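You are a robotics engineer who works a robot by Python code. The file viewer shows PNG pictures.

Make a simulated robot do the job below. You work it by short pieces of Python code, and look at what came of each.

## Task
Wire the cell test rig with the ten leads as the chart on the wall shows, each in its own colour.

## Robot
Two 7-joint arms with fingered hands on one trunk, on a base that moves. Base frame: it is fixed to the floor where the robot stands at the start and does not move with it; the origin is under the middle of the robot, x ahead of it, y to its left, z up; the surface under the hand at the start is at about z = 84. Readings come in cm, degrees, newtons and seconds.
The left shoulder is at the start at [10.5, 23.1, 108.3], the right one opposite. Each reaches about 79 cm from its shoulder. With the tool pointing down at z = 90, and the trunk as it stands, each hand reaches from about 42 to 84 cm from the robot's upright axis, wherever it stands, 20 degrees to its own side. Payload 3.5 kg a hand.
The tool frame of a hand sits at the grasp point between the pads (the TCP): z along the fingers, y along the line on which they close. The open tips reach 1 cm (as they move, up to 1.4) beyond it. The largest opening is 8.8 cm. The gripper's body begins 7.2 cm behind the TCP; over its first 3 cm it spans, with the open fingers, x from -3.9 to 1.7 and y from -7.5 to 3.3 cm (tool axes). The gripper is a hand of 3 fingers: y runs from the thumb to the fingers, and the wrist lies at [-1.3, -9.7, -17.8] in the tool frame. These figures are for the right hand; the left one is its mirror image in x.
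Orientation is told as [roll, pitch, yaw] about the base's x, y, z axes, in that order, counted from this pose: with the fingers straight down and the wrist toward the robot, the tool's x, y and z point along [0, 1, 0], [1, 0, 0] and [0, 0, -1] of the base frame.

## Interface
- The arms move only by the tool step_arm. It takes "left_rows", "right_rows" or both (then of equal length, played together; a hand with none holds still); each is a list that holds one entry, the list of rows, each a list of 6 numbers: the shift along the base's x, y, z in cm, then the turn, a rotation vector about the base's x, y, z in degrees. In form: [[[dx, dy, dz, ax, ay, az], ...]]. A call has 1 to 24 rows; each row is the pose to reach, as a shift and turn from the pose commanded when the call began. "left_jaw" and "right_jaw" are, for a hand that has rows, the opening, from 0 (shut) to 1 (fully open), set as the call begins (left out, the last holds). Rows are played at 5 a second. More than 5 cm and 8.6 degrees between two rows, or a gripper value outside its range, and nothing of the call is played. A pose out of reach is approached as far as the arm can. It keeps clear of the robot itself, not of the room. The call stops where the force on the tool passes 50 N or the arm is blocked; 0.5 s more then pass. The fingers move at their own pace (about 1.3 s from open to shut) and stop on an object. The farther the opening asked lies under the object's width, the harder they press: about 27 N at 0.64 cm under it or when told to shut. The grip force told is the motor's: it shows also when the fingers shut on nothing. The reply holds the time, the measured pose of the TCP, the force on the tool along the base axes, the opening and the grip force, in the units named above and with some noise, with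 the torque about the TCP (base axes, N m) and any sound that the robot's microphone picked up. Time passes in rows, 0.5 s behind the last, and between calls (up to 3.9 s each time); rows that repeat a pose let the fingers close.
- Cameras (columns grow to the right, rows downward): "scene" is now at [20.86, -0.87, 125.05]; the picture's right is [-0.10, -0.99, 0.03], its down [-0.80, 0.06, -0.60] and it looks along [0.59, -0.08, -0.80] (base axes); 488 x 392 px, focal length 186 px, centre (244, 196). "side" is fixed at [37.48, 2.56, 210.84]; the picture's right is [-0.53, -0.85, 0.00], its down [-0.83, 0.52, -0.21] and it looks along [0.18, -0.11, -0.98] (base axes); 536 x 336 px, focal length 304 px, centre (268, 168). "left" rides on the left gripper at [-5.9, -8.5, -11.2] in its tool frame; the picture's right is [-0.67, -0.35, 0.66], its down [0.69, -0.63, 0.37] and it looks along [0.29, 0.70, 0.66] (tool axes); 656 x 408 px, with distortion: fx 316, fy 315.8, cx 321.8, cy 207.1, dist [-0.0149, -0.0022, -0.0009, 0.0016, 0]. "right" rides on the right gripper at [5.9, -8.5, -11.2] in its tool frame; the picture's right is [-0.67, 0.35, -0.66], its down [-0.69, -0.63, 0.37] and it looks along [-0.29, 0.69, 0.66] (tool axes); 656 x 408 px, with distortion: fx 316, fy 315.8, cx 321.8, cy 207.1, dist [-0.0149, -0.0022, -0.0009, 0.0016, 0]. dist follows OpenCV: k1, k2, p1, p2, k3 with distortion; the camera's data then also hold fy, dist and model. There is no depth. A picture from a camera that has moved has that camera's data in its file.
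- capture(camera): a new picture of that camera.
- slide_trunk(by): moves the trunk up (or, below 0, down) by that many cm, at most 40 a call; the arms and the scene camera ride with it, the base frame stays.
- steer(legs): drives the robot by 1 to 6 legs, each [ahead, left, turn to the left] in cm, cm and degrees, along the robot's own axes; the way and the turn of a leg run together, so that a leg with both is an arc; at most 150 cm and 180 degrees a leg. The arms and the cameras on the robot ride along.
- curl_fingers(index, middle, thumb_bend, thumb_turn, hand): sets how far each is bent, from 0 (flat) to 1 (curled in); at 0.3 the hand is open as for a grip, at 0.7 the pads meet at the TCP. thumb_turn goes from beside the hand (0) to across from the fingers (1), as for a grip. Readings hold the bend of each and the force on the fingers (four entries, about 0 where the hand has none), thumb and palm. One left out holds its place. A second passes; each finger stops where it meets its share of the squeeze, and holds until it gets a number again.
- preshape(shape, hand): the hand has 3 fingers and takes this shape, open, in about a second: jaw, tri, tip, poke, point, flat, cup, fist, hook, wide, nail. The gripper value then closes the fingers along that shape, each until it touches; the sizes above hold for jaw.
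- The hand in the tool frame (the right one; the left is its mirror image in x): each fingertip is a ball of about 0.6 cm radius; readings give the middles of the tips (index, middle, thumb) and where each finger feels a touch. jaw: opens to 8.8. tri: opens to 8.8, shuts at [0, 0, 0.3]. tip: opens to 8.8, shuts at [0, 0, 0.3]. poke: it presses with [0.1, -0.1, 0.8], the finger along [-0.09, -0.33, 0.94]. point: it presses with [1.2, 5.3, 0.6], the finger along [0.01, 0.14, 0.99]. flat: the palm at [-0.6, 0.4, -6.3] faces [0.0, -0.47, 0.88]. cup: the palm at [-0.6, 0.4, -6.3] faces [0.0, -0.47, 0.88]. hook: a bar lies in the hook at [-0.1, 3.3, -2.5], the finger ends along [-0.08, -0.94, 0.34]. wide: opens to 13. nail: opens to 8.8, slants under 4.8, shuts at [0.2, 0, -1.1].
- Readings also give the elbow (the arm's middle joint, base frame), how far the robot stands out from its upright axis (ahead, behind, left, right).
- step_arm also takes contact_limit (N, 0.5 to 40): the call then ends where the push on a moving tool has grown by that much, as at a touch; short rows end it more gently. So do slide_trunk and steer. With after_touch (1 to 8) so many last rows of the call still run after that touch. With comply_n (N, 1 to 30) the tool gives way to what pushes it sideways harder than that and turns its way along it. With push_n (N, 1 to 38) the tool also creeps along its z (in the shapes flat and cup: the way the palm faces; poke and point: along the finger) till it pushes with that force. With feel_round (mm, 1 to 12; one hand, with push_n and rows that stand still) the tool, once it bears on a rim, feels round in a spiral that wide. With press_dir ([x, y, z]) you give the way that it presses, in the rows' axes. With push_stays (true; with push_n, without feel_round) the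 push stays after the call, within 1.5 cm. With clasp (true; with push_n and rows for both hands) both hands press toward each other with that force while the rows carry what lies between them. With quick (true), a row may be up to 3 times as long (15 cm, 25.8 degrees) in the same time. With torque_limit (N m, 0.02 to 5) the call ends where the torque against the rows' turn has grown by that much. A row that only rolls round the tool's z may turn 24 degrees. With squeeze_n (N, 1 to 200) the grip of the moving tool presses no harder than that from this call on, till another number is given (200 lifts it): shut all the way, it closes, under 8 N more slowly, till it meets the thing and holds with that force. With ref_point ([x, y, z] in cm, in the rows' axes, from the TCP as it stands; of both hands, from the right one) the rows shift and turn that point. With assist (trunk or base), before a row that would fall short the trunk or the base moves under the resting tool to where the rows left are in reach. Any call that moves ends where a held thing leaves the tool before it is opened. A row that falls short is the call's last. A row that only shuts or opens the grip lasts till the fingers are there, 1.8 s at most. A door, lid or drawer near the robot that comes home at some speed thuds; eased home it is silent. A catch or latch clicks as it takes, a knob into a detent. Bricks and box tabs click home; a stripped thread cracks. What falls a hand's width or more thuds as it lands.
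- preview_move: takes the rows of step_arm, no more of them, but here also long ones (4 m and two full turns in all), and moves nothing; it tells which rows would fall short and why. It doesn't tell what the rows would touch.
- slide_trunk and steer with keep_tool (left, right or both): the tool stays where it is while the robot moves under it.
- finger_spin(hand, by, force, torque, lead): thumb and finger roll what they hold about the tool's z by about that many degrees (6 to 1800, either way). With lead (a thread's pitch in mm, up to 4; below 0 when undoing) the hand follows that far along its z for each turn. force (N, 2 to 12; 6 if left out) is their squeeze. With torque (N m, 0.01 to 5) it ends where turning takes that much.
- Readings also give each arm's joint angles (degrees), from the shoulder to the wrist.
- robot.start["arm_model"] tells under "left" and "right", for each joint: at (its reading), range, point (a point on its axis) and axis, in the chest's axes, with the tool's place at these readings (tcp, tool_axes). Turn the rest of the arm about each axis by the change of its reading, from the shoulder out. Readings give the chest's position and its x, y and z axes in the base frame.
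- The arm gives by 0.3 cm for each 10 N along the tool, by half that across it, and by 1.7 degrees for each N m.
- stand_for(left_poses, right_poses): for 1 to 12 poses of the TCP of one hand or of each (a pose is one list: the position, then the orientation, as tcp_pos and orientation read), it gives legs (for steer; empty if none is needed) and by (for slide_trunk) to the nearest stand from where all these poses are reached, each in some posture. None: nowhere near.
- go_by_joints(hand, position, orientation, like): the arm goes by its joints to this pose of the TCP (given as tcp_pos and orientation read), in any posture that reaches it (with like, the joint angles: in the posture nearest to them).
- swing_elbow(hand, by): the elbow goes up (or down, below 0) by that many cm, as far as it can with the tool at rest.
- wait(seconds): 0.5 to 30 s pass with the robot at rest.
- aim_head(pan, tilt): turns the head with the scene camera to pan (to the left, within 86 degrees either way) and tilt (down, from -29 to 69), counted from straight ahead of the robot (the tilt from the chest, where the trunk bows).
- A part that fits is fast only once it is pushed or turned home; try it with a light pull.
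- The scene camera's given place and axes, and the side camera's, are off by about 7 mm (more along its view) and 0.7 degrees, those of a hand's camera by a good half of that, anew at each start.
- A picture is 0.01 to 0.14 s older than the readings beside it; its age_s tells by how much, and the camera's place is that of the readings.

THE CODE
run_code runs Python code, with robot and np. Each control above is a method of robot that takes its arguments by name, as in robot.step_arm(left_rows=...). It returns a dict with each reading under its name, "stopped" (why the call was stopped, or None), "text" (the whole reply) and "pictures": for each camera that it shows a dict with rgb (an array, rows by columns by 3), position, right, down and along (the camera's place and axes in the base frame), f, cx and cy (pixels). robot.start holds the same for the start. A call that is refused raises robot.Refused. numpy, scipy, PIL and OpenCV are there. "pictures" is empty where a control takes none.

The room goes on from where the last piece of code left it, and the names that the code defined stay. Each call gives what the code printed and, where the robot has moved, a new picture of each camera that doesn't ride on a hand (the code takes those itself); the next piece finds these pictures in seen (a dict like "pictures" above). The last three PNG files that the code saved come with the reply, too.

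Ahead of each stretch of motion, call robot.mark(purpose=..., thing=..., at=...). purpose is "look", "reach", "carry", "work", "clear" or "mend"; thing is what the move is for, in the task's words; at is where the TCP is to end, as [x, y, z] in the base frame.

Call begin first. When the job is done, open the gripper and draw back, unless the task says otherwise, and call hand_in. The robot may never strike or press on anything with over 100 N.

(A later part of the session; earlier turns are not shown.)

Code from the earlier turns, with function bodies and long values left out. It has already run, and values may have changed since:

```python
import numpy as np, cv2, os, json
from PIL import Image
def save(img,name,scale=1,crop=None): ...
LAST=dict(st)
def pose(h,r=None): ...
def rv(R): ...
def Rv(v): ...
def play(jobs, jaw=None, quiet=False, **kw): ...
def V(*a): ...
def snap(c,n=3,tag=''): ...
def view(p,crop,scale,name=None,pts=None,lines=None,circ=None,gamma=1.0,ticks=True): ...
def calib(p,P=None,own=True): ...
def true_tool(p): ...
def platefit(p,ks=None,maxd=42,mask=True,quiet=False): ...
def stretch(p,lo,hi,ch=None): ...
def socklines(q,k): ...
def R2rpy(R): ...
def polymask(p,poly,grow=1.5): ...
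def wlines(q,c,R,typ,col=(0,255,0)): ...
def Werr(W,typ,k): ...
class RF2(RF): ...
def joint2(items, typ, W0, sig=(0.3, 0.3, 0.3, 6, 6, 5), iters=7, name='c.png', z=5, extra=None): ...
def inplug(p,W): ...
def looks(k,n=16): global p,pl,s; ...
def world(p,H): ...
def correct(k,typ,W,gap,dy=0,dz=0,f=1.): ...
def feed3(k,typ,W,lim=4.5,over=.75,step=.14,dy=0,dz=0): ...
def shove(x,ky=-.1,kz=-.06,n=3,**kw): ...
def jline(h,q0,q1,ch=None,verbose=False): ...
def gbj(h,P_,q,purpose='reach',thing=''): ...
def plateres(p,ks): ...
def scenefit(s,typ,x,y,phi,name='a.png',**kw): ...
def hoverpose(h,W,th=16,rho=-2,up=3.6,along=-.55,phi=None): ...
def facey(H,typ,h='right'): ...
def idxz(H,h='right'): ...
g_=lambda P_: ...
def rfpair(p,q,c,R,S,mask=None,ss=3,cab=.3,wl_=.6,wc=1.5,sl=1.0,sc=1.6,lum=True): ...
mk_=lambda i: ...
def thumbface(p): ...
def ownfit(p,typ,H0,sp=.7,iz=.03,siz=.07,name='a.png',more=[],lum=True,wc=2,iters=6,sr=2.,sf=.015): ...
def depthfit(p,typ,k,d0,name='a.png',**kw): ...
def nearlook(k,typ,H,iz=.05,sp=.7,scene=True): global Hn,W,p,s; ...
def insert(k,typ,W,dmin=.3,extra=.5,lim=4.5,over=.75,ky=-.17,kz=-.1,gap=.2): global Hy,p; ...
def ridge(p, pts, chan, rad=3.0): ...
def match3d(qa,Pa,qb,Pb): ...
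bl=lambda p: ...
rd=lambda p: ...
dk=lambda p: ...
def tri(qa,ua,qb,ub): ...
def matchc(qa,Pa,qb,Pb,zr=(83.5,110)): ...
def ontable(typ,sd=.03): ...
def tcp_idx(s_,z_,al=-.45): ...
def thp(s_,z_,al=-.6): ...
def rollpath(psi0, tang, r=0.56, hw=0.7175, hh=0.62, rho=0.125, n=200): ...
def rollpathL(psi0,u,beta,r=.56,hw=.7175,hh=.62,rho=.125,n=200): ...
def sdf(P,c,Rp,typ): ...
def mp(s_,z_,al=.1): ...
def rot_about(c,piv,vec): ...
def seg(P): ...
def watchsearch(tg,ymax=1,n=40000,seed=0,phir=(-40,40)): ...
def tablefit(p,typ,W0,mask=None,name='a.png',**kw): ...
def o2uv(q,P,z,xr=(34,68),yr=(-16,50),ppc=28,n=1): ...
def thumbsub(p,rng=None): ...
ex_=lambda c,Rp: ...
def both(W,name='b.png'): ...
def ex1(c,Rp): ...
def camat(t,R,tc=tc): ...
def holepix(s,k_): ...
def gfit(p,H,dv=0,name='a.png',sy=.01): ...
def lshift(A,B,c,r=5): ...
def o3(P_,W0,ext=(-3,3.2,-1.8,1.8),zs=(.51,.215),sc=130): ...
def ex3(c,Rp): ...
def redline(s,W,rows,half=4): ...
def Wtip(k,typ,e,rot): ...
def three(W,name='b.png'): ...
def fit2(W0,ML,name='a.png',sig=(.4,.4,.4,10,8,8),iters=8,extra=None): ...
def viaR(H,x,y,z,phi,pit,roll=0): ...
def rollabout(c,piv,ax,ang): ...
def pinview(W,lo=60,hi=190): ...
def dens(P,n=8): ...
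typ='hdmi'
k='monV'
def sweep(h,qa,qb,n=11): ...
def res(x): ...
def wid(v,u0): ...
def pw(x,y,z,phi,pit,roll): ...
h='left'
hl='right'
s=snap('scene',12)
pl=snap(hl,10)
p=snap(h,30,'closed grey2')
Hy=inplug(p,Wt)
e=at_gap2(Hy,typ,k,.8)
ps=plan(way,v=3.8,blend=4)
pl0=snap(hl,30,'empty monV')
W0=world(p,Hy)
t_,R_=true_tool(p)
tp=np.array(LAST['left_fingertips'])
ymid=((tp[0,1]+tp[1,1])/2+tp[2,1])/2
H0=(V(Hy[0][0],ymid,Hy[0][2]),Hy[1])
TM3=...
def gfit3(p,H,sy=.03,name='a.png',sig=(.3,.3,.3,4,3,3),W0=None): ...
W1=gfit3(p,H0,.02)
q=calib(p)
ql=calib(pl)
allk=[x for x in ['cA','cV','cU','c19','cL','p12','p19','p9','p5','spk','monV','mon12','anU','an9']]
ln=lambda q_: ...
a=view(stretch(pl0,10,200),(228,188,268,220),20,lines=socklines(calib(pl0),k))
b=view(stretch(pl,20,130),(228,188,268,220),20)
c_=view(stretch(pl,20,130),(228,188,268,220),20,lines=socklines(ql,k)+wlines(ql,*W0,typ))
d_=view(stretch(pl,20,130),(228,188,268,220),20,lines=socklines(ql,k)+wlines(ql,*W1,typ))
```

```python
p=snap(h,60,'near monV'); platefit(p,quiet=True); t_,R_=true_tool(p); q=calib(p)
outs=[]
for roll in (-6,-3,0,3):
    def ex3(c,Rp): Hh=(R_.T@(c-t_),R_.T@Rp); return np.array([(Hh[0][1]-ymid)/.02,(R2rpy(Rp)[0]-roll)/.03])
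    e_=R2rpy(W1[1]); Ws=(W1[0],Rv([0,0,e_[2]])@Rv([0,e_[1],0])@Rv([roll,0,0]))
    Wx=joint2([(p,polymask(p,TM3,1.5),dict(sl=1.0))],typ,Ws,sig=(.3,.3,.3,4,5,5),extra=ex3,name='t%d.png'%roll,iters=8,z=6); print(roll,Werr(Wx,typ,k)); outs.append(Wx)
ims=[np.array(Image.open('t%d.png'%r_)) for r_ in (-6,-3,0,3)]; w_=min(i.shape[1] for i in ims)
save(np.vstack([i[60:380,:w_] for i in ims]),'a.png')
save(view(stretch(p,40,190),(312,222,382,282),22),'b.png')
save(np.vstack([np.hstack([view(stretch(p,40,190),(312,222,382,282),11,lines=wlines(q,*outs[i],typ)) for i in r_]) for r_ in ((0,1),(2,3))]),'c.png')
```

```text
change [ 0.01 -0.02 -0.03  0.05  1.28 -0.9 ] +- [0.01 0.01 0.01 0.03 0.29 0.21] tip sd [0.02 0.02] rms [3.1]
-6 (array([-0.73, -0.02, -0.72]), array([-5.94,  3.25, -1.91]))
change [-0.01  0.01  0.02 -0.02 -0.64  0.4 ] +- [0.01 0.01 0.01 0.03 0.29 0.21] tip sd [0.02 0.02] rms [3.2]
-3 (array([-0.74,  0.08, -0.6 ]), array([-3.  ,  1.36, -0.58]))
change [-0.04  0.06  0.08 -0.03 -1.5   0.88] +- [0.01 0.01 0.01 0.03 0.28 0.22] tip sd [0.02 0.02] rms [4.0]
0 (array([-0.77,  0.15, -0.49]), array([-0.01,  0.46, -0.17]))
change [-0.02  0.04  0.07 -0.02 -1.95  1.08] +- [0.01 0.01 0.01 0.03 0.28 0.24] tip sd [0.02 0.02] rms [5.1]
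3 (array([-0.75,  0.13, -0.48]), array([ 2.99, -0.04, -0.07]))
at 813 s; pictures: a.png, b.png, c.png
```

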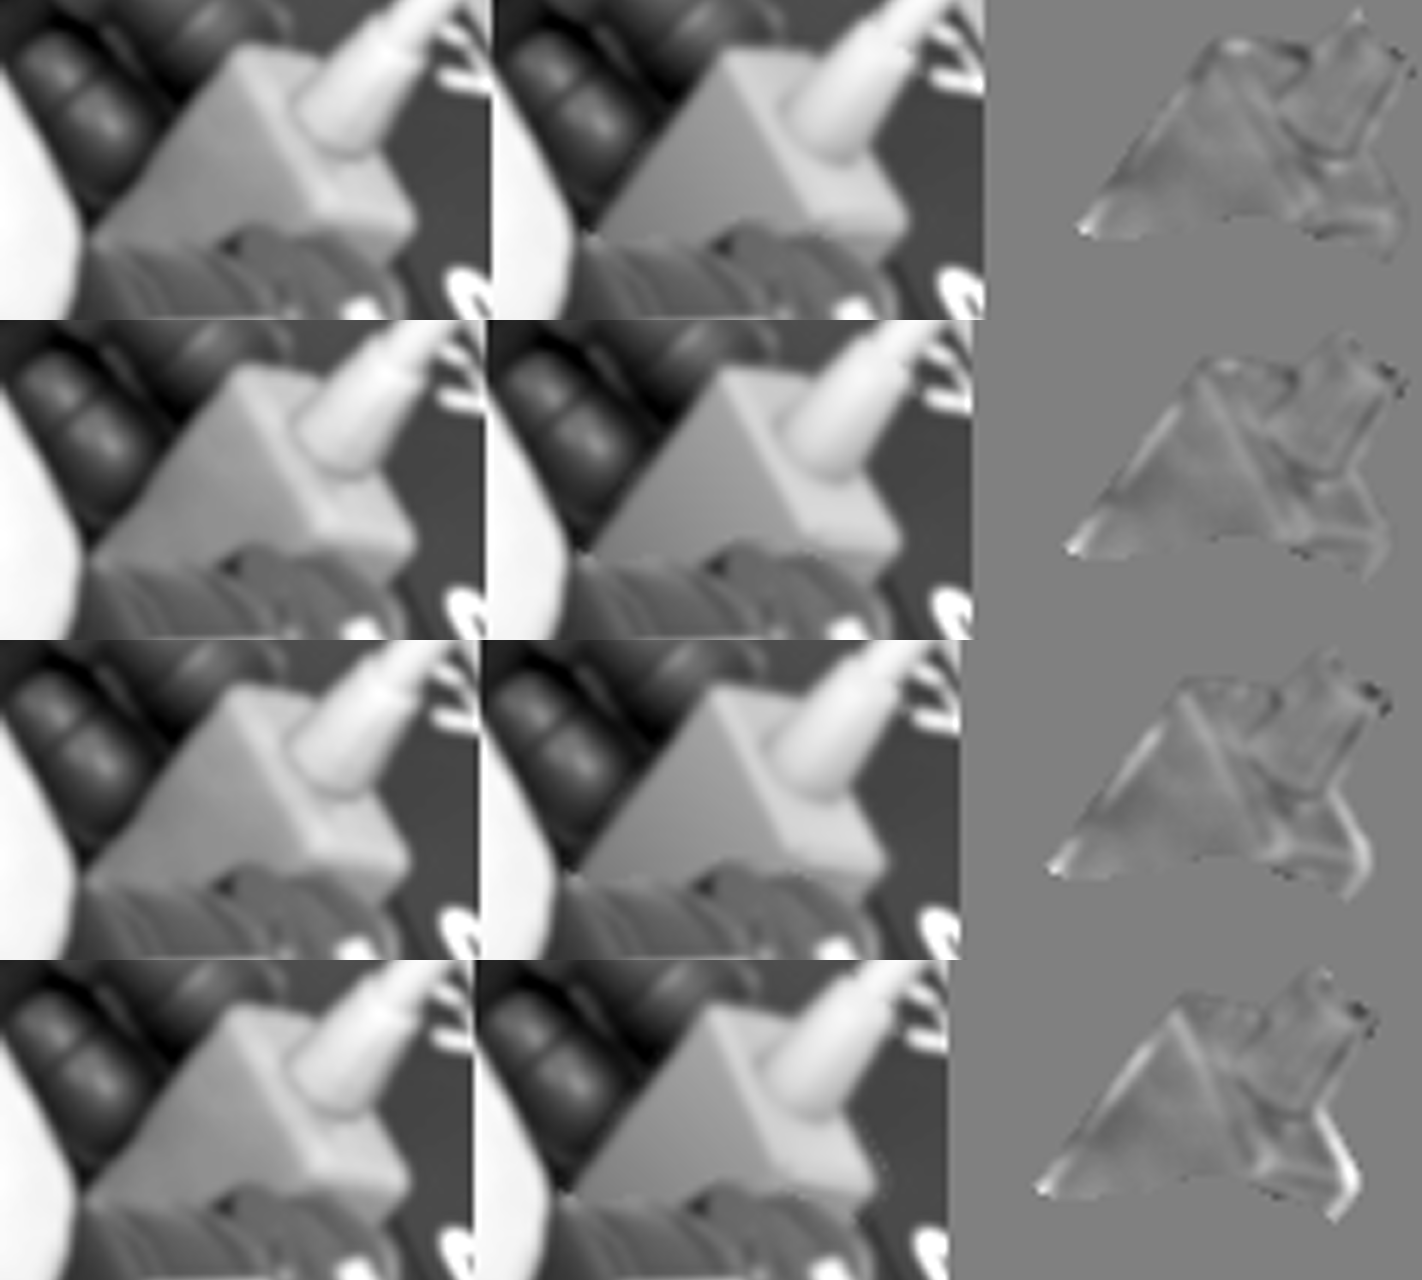

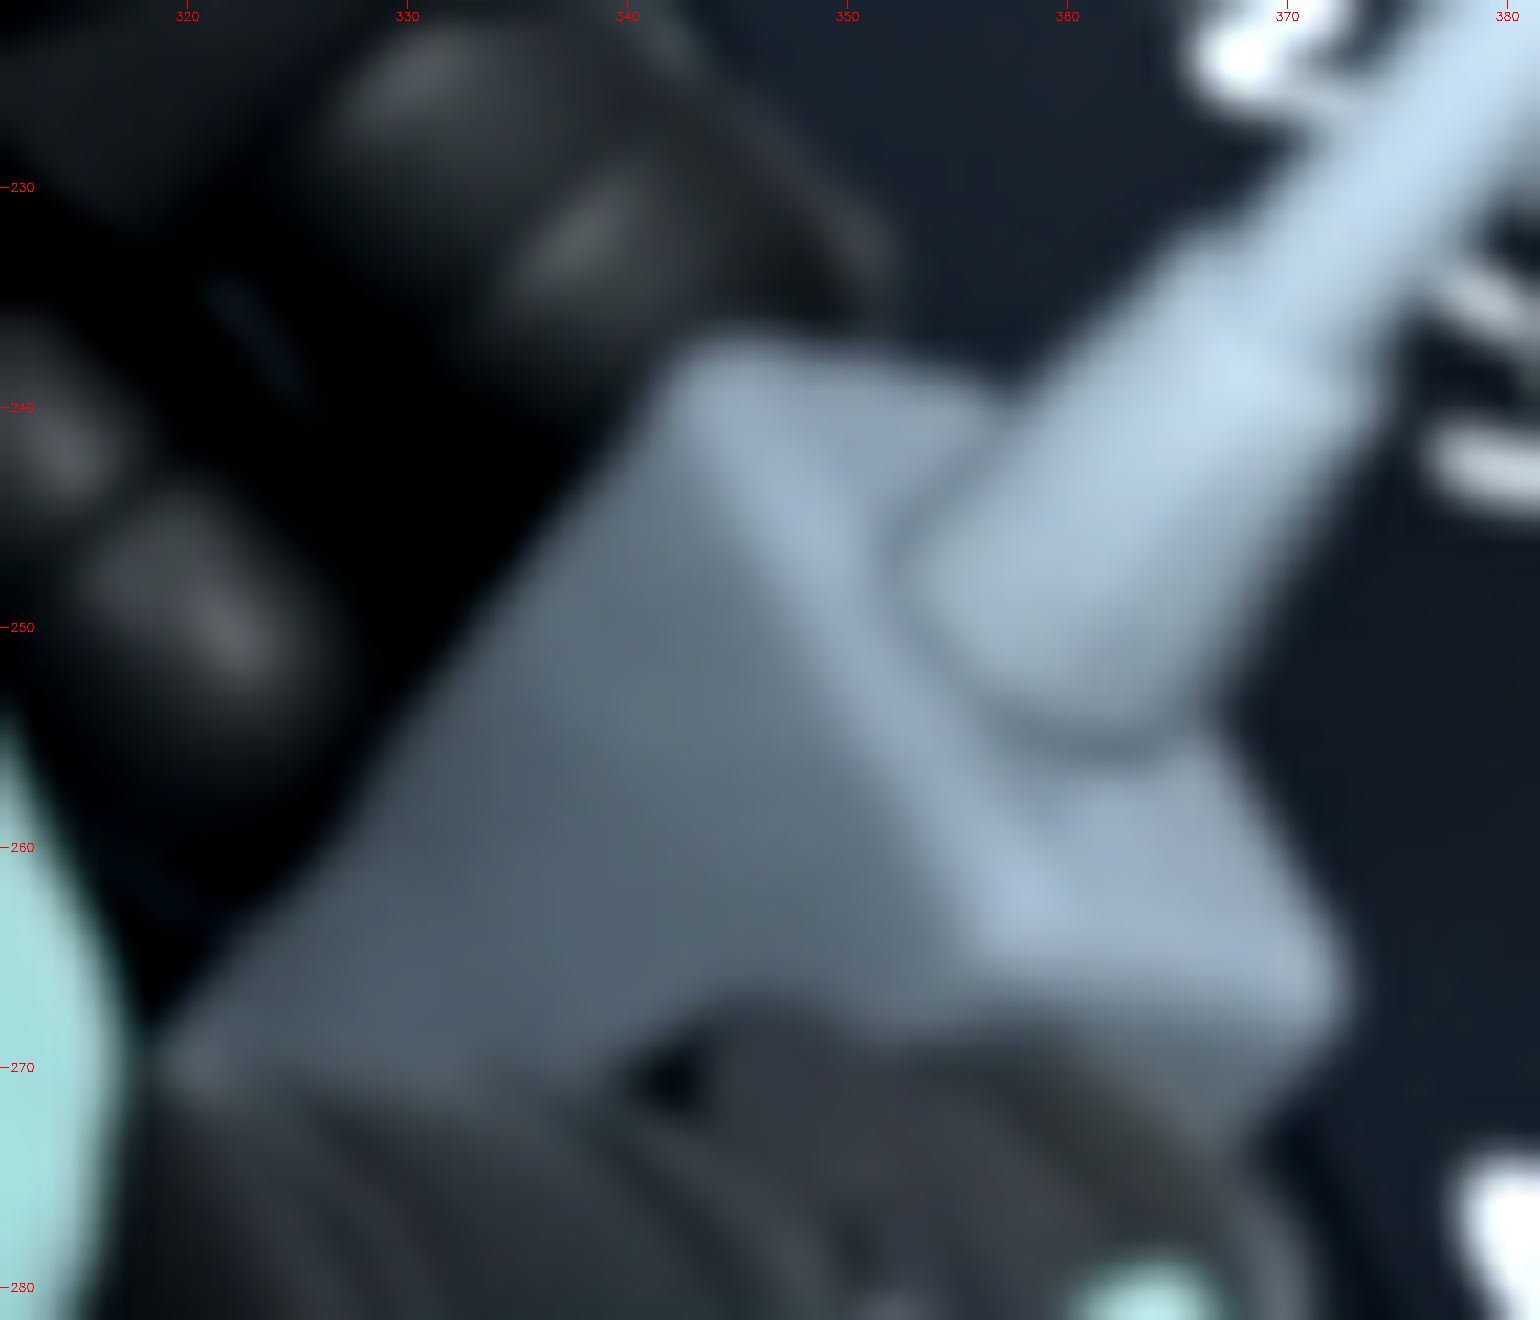

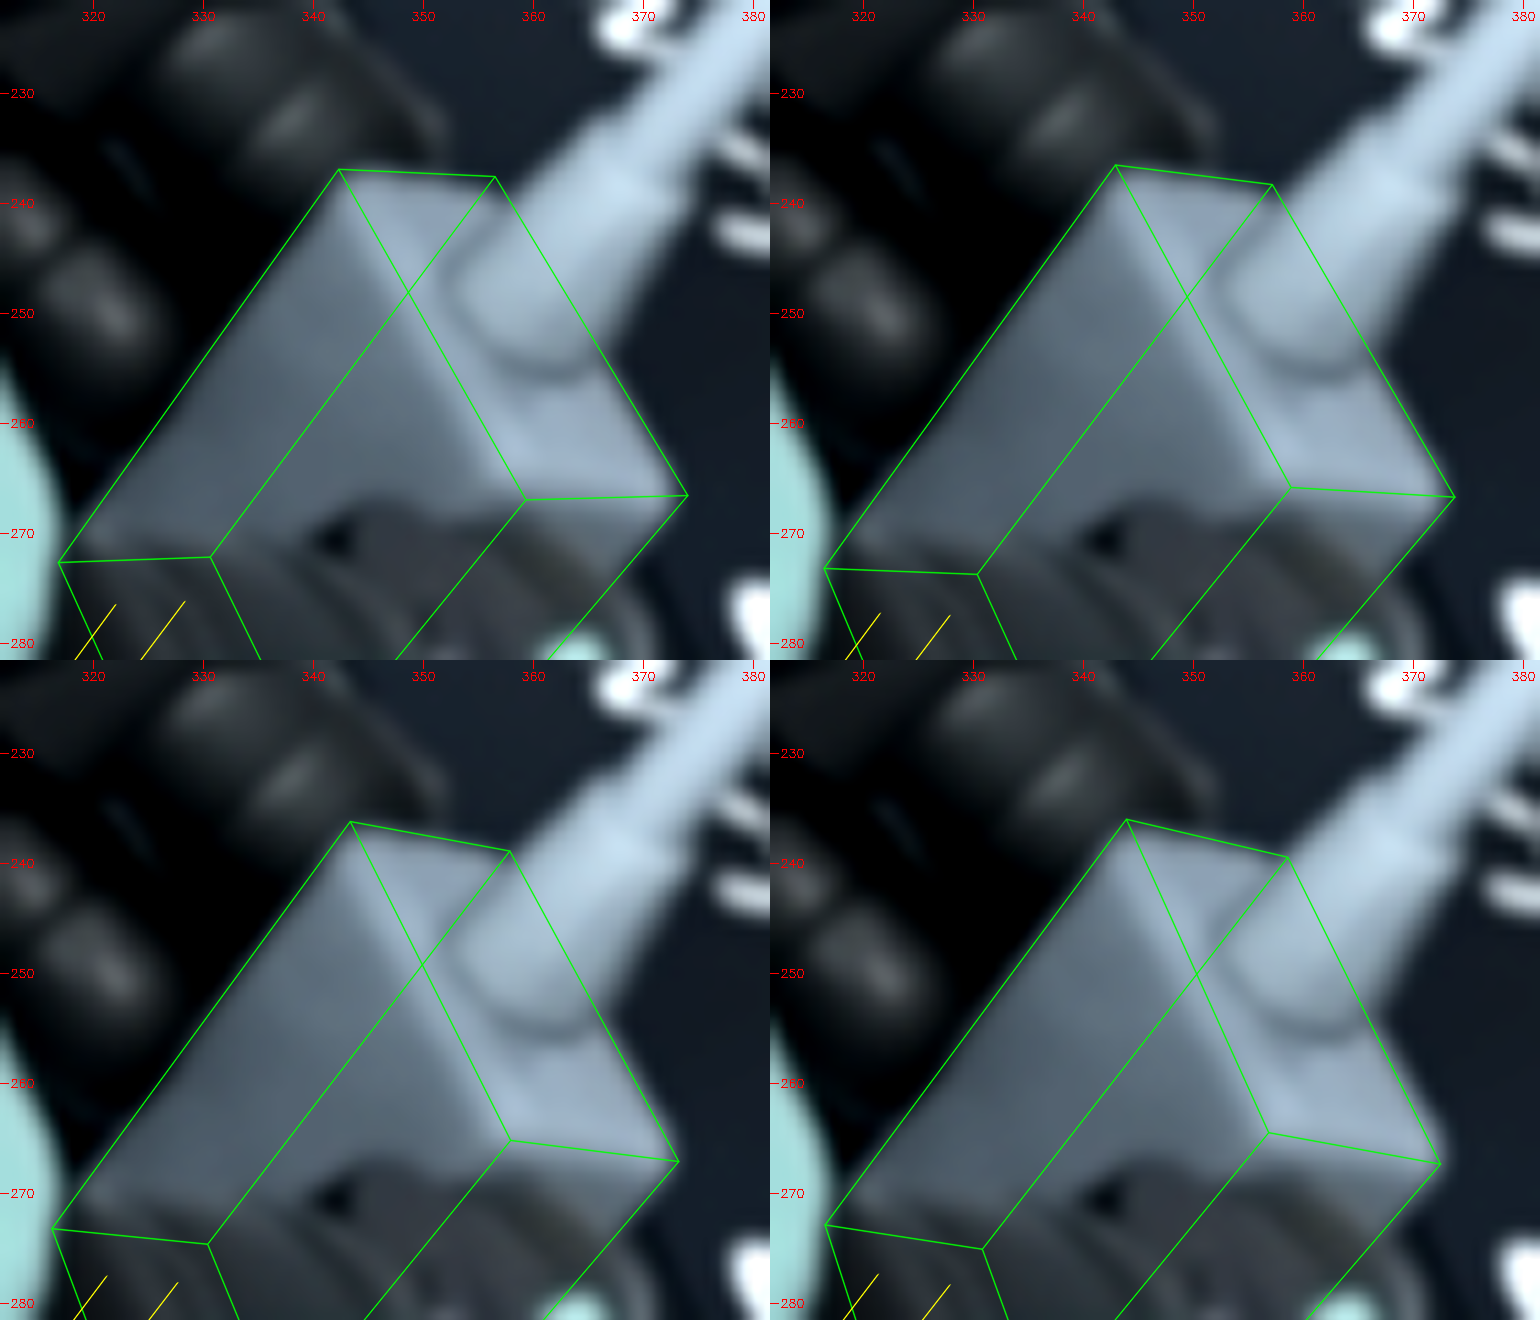

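```python
W=Wtip(k,typ,(-.75,.07,-.57),(-3,1.3,-.5))
H=correct(k,typ,W,.25)
looks(k,30)
W2=world(p,H); print('carried model',Werr(W2,typ,k))
t_,R_=true_tool(p); tp=np.array(LAST['left_fingertips']); print(tp,LAST['left_gripper_force'])
def gfit4(p,Ws,roll=None,name='a.png'):
    t_,R_=true_tool(p)
    def ex3(c,Rp): Hh=(R_.T@(c-t_),R_.T@Rp); return np.array([(Hh[0][1]-ymid)/.02]+([(R2rpy(Rp)[0]-roll)/.03] if roll is not None else []))
    Wx=joint2([(p,polymask(p,TM3,1.5),dict(sl=1.0))],typ,Ws,sig=(.3,.3,.3,4,5,5),extra=ex3,name=name,iters=8,z=6); print(Werr(Wx,typ,k)); return Wx
W3=gfit4(p,W2,R2rpy(W2[1])[0])
three(W2,'b.png')
ql=calib(pl); qs=calib(s)
save(np.vstack([np.hstack([view(stretch(pl,20,130),(230,188,270,220),20),view(stretch(pl,20,130),(230,188,270,220),20,lines=socklines(ql,k)+wlines(ql,*W2,typ))]),np.hstack([view(stretch(s,15,130),(266,152,286,172),40),view(stretch(s,15,130),(266,152,286,172),40,lines=socklines(qs,k)+wlines(qs,*W2,typ))])]),'c.png')
holepix(s,k)
```

```text
tips in plug [[-0.94, -1.4, -0.0], [0.38, -1.42, 0.4], [-0.66, 1.37, 0.3]]
carried model (array([-0.2 ,  0.01,  0.02]), array([ 0.13,  0.03, -0.1 ]))
[[-0.46  1.36  0.35]
 [ 0.92  1.4   0.33]
 [ 0.01 -1.39  0.21]] 11.6
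change [-0.03  0.07  0.04 -0.01 -0.36 -0.18] +- [0.01 0.01 0.01 0.03 0.27 0.19] tip sd [0.01 0.02] rms [3.1]
(array([-0.23,  0.08,  0.07]), array([ 0.13, -0.33, -0.28]))
(array([-0.2 ,  0.01,  0.02]), array([ 0.13,  0.03, -0.1 ]))
monV [275.48 158.86] rows from 156 cols from 269
[[ 37  41  66  80  75  74  74  71  69  67  69  69  71]
 [ 40  37  41  69  67  65  67  66  64  61  65  65  67]
 [ 39  37  37  66  51  45  43  43  41  44  61  66  63]
 [ 39  40  41  67  55  57  58  58  55  52  63  61  57]
 [ 43  45  40  47  58  63  65  68  70  74  71  52  38]
 [ 46  47  39  35  61  68  69  70  74  76  71  37  41]
 [ 46  46  43  30  50  70  71  70  76  80  80  38  39]
 [ 77  47  35  24  35  68  70  73  79  78  81  57  35]
 [128  69  37  28  49  71  76  84  89  82  83  69  41]
 [106  85  44  43  97  97  94  94  95  95  92  77  44]
 [ 60  55  39  61 123 117 113 106  98 106 115 101  53]
 [ 43  42  42  76 132 115 113 106  97  88 108  85  48]
 [ 42  42  40  58 111 100 101 108 107  87 105  63  36]
 [ 46  45  44  44  55  47  61 117 119  63  44  30  26]]
at 814 s; pictures: scene, side, a.png, b.png, c.png
```

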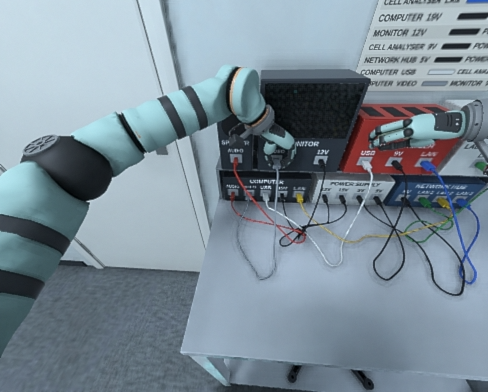

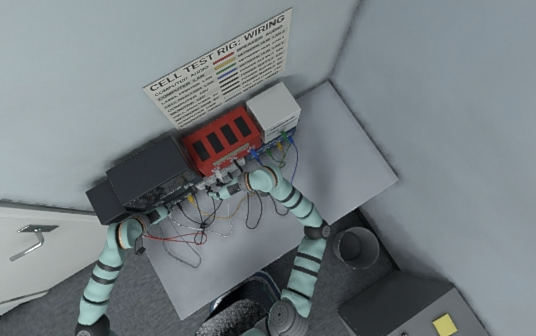

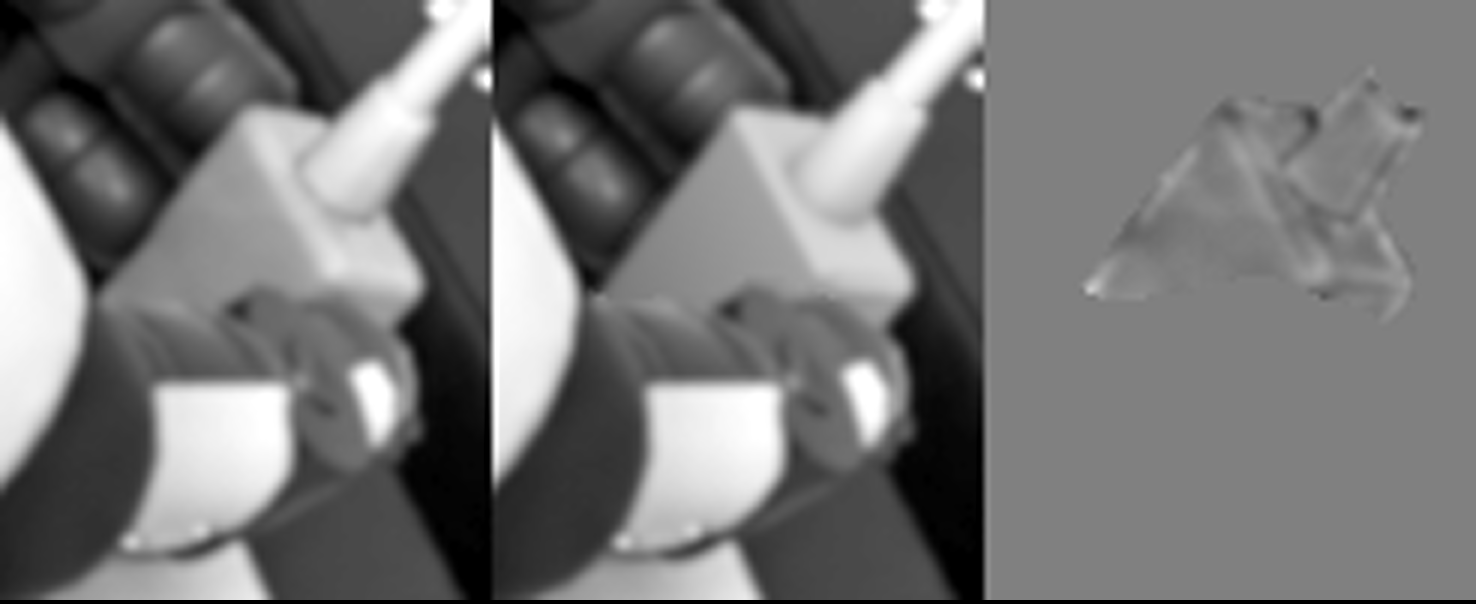

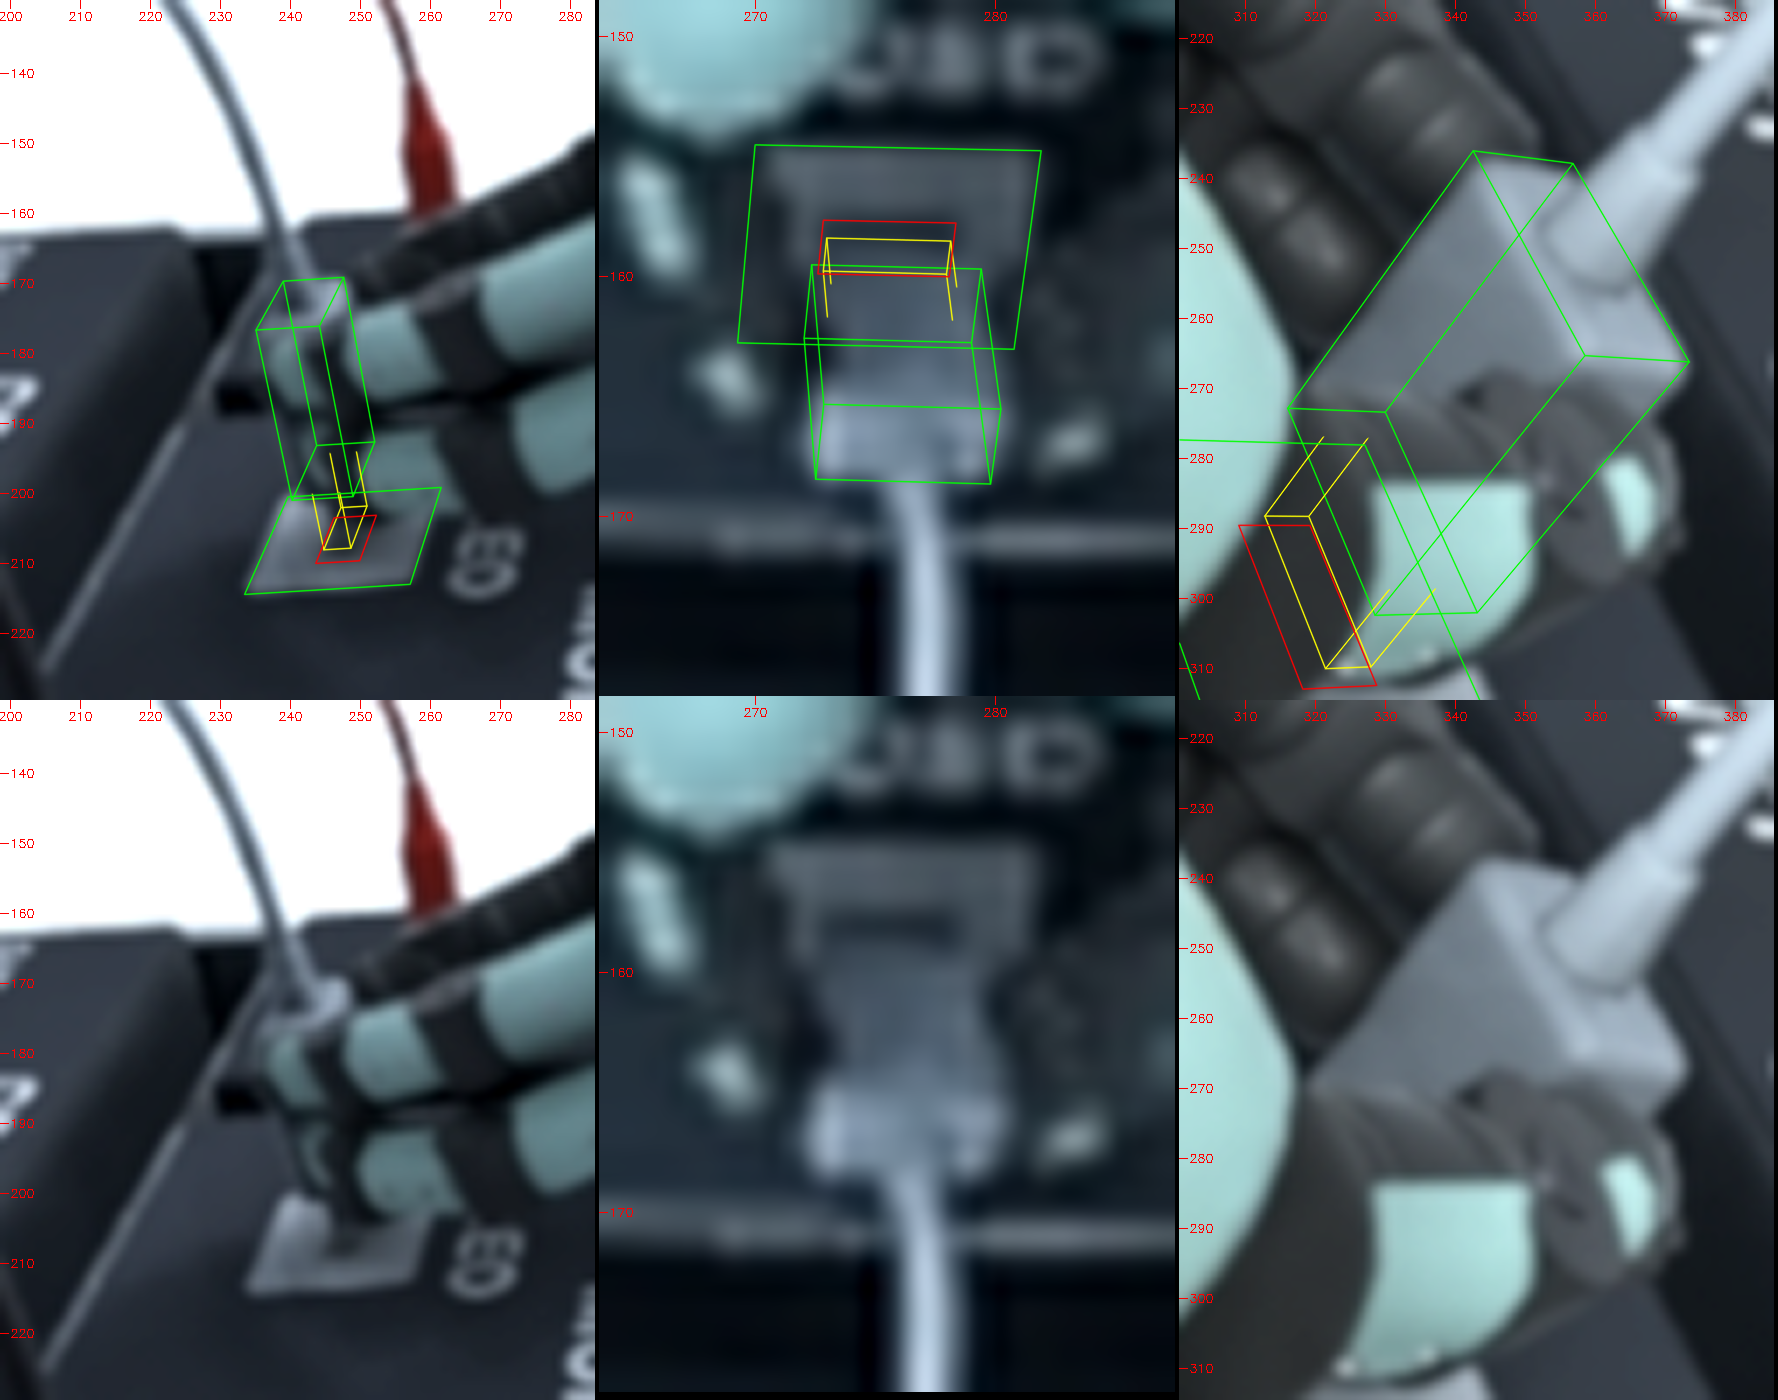

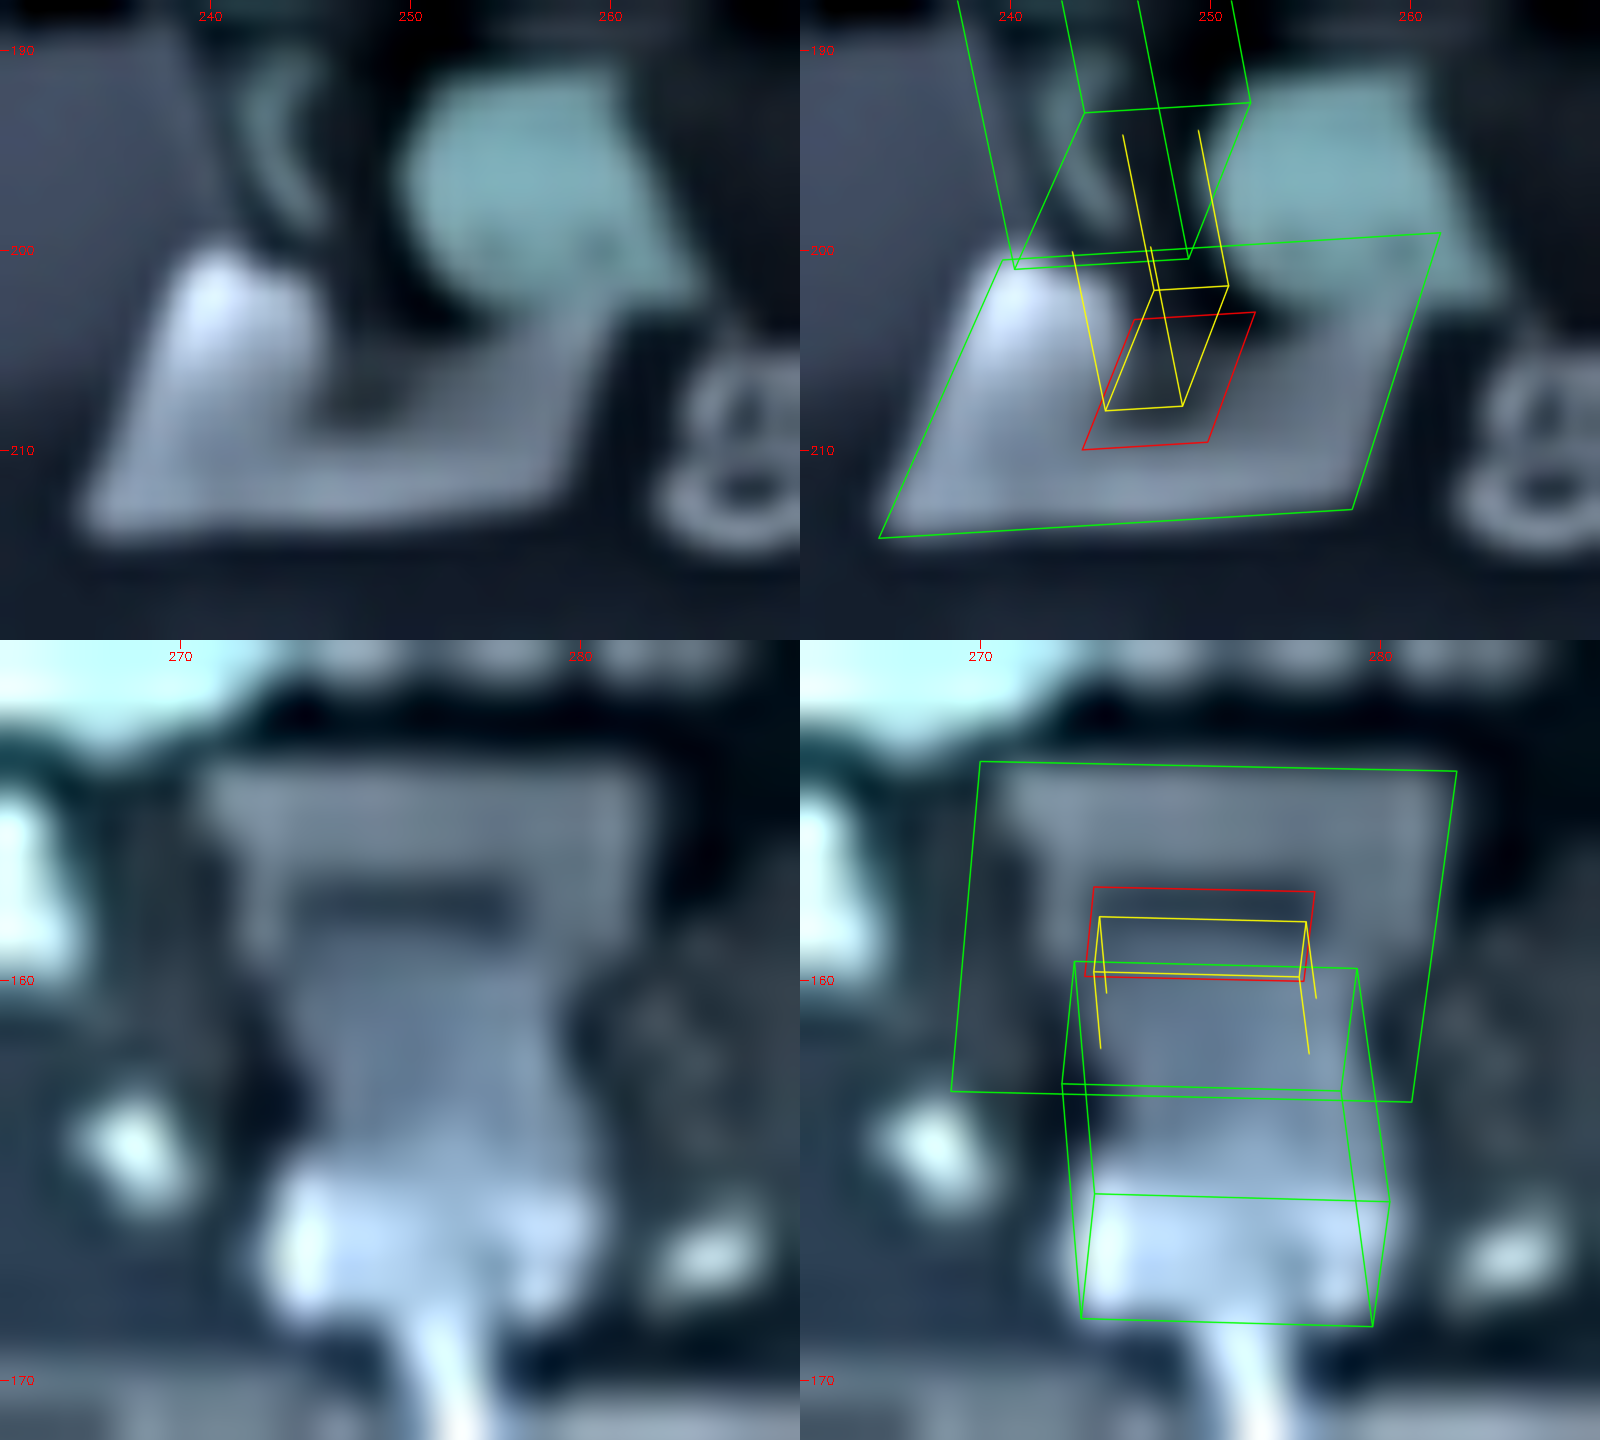

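```python
W=Wtip(k,typ,(-.21,.04,.04),(0,-.1,-.2))
H=inplug(p,W)
r=feed3(k,typ,W,lim=4.5,over=.75)
looks(k,20); W2=world(p,H); print('carried model',Werr(W2,typ,k))
W3=gfit4(p,W2,R2rpy(W2[1])[0]); three(W3,'b.png')
```

```text
tips in plug [[-0.93, -1.44, -0.02], [0.39, -1.45, 0.38], [-0.6, 1.32, 0.3]]
left tcp [63.47, 29.65, 101.09] [16.2, 1.2, -88.6] F [-3.3, 0.8, -0.2] M [-0.03, 0.05, 0.04] w 1.64 g 16.3 ff [9.0, 5.0, 0.1, 0.0, 15.1, 0.0]
   q [110.3, 33.2, -67.8, 62.5, -96.0, 74.5, 117.4] elbow [39.97, 60.1, 113.44] tips [[-0.46, 1.36, 0.35], [0.92, 1.4, 0.33], [-0.08, -1.29, 0.19]]
   stopped: stopped in row 6 (left hand): the force on the tool changed by as much as was asked; the commanded pose now lies on the row's line, as far along as the tool got | clock: 816.0 | left joints allow a turn about the tool's z of: [30.0, -30.0] | stopped in row 6 (left hand): the force on the tool changed by as much as was asked; the commanded pose now lies on the row's line, as far along as the tool got
depth 0.24 moved [ 0.45  0.01 -0.02] F [-3.3, 0.8, -0.2] []
carried model (array([ 0.29, -0.09,  0.03]), array([-0.03, -0.05, -0.2 ]))
change [-0.11  0.01 -0.04 -0.04  3.15  1.32] +- [0.01 0.01 0.01 0.03 0.3  0.24] tip sd [0.02 0.02] rms [4.2]
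(array([ 0.18, -0.02, -0.15]), array([-0.07,  3.11,  1.12]))
(array([ 0.18, -0.02, -0.15]), array([-0.07,  3.11,  1.12]))
at 816 s; pictures: scene, side, a.png, b.png
```

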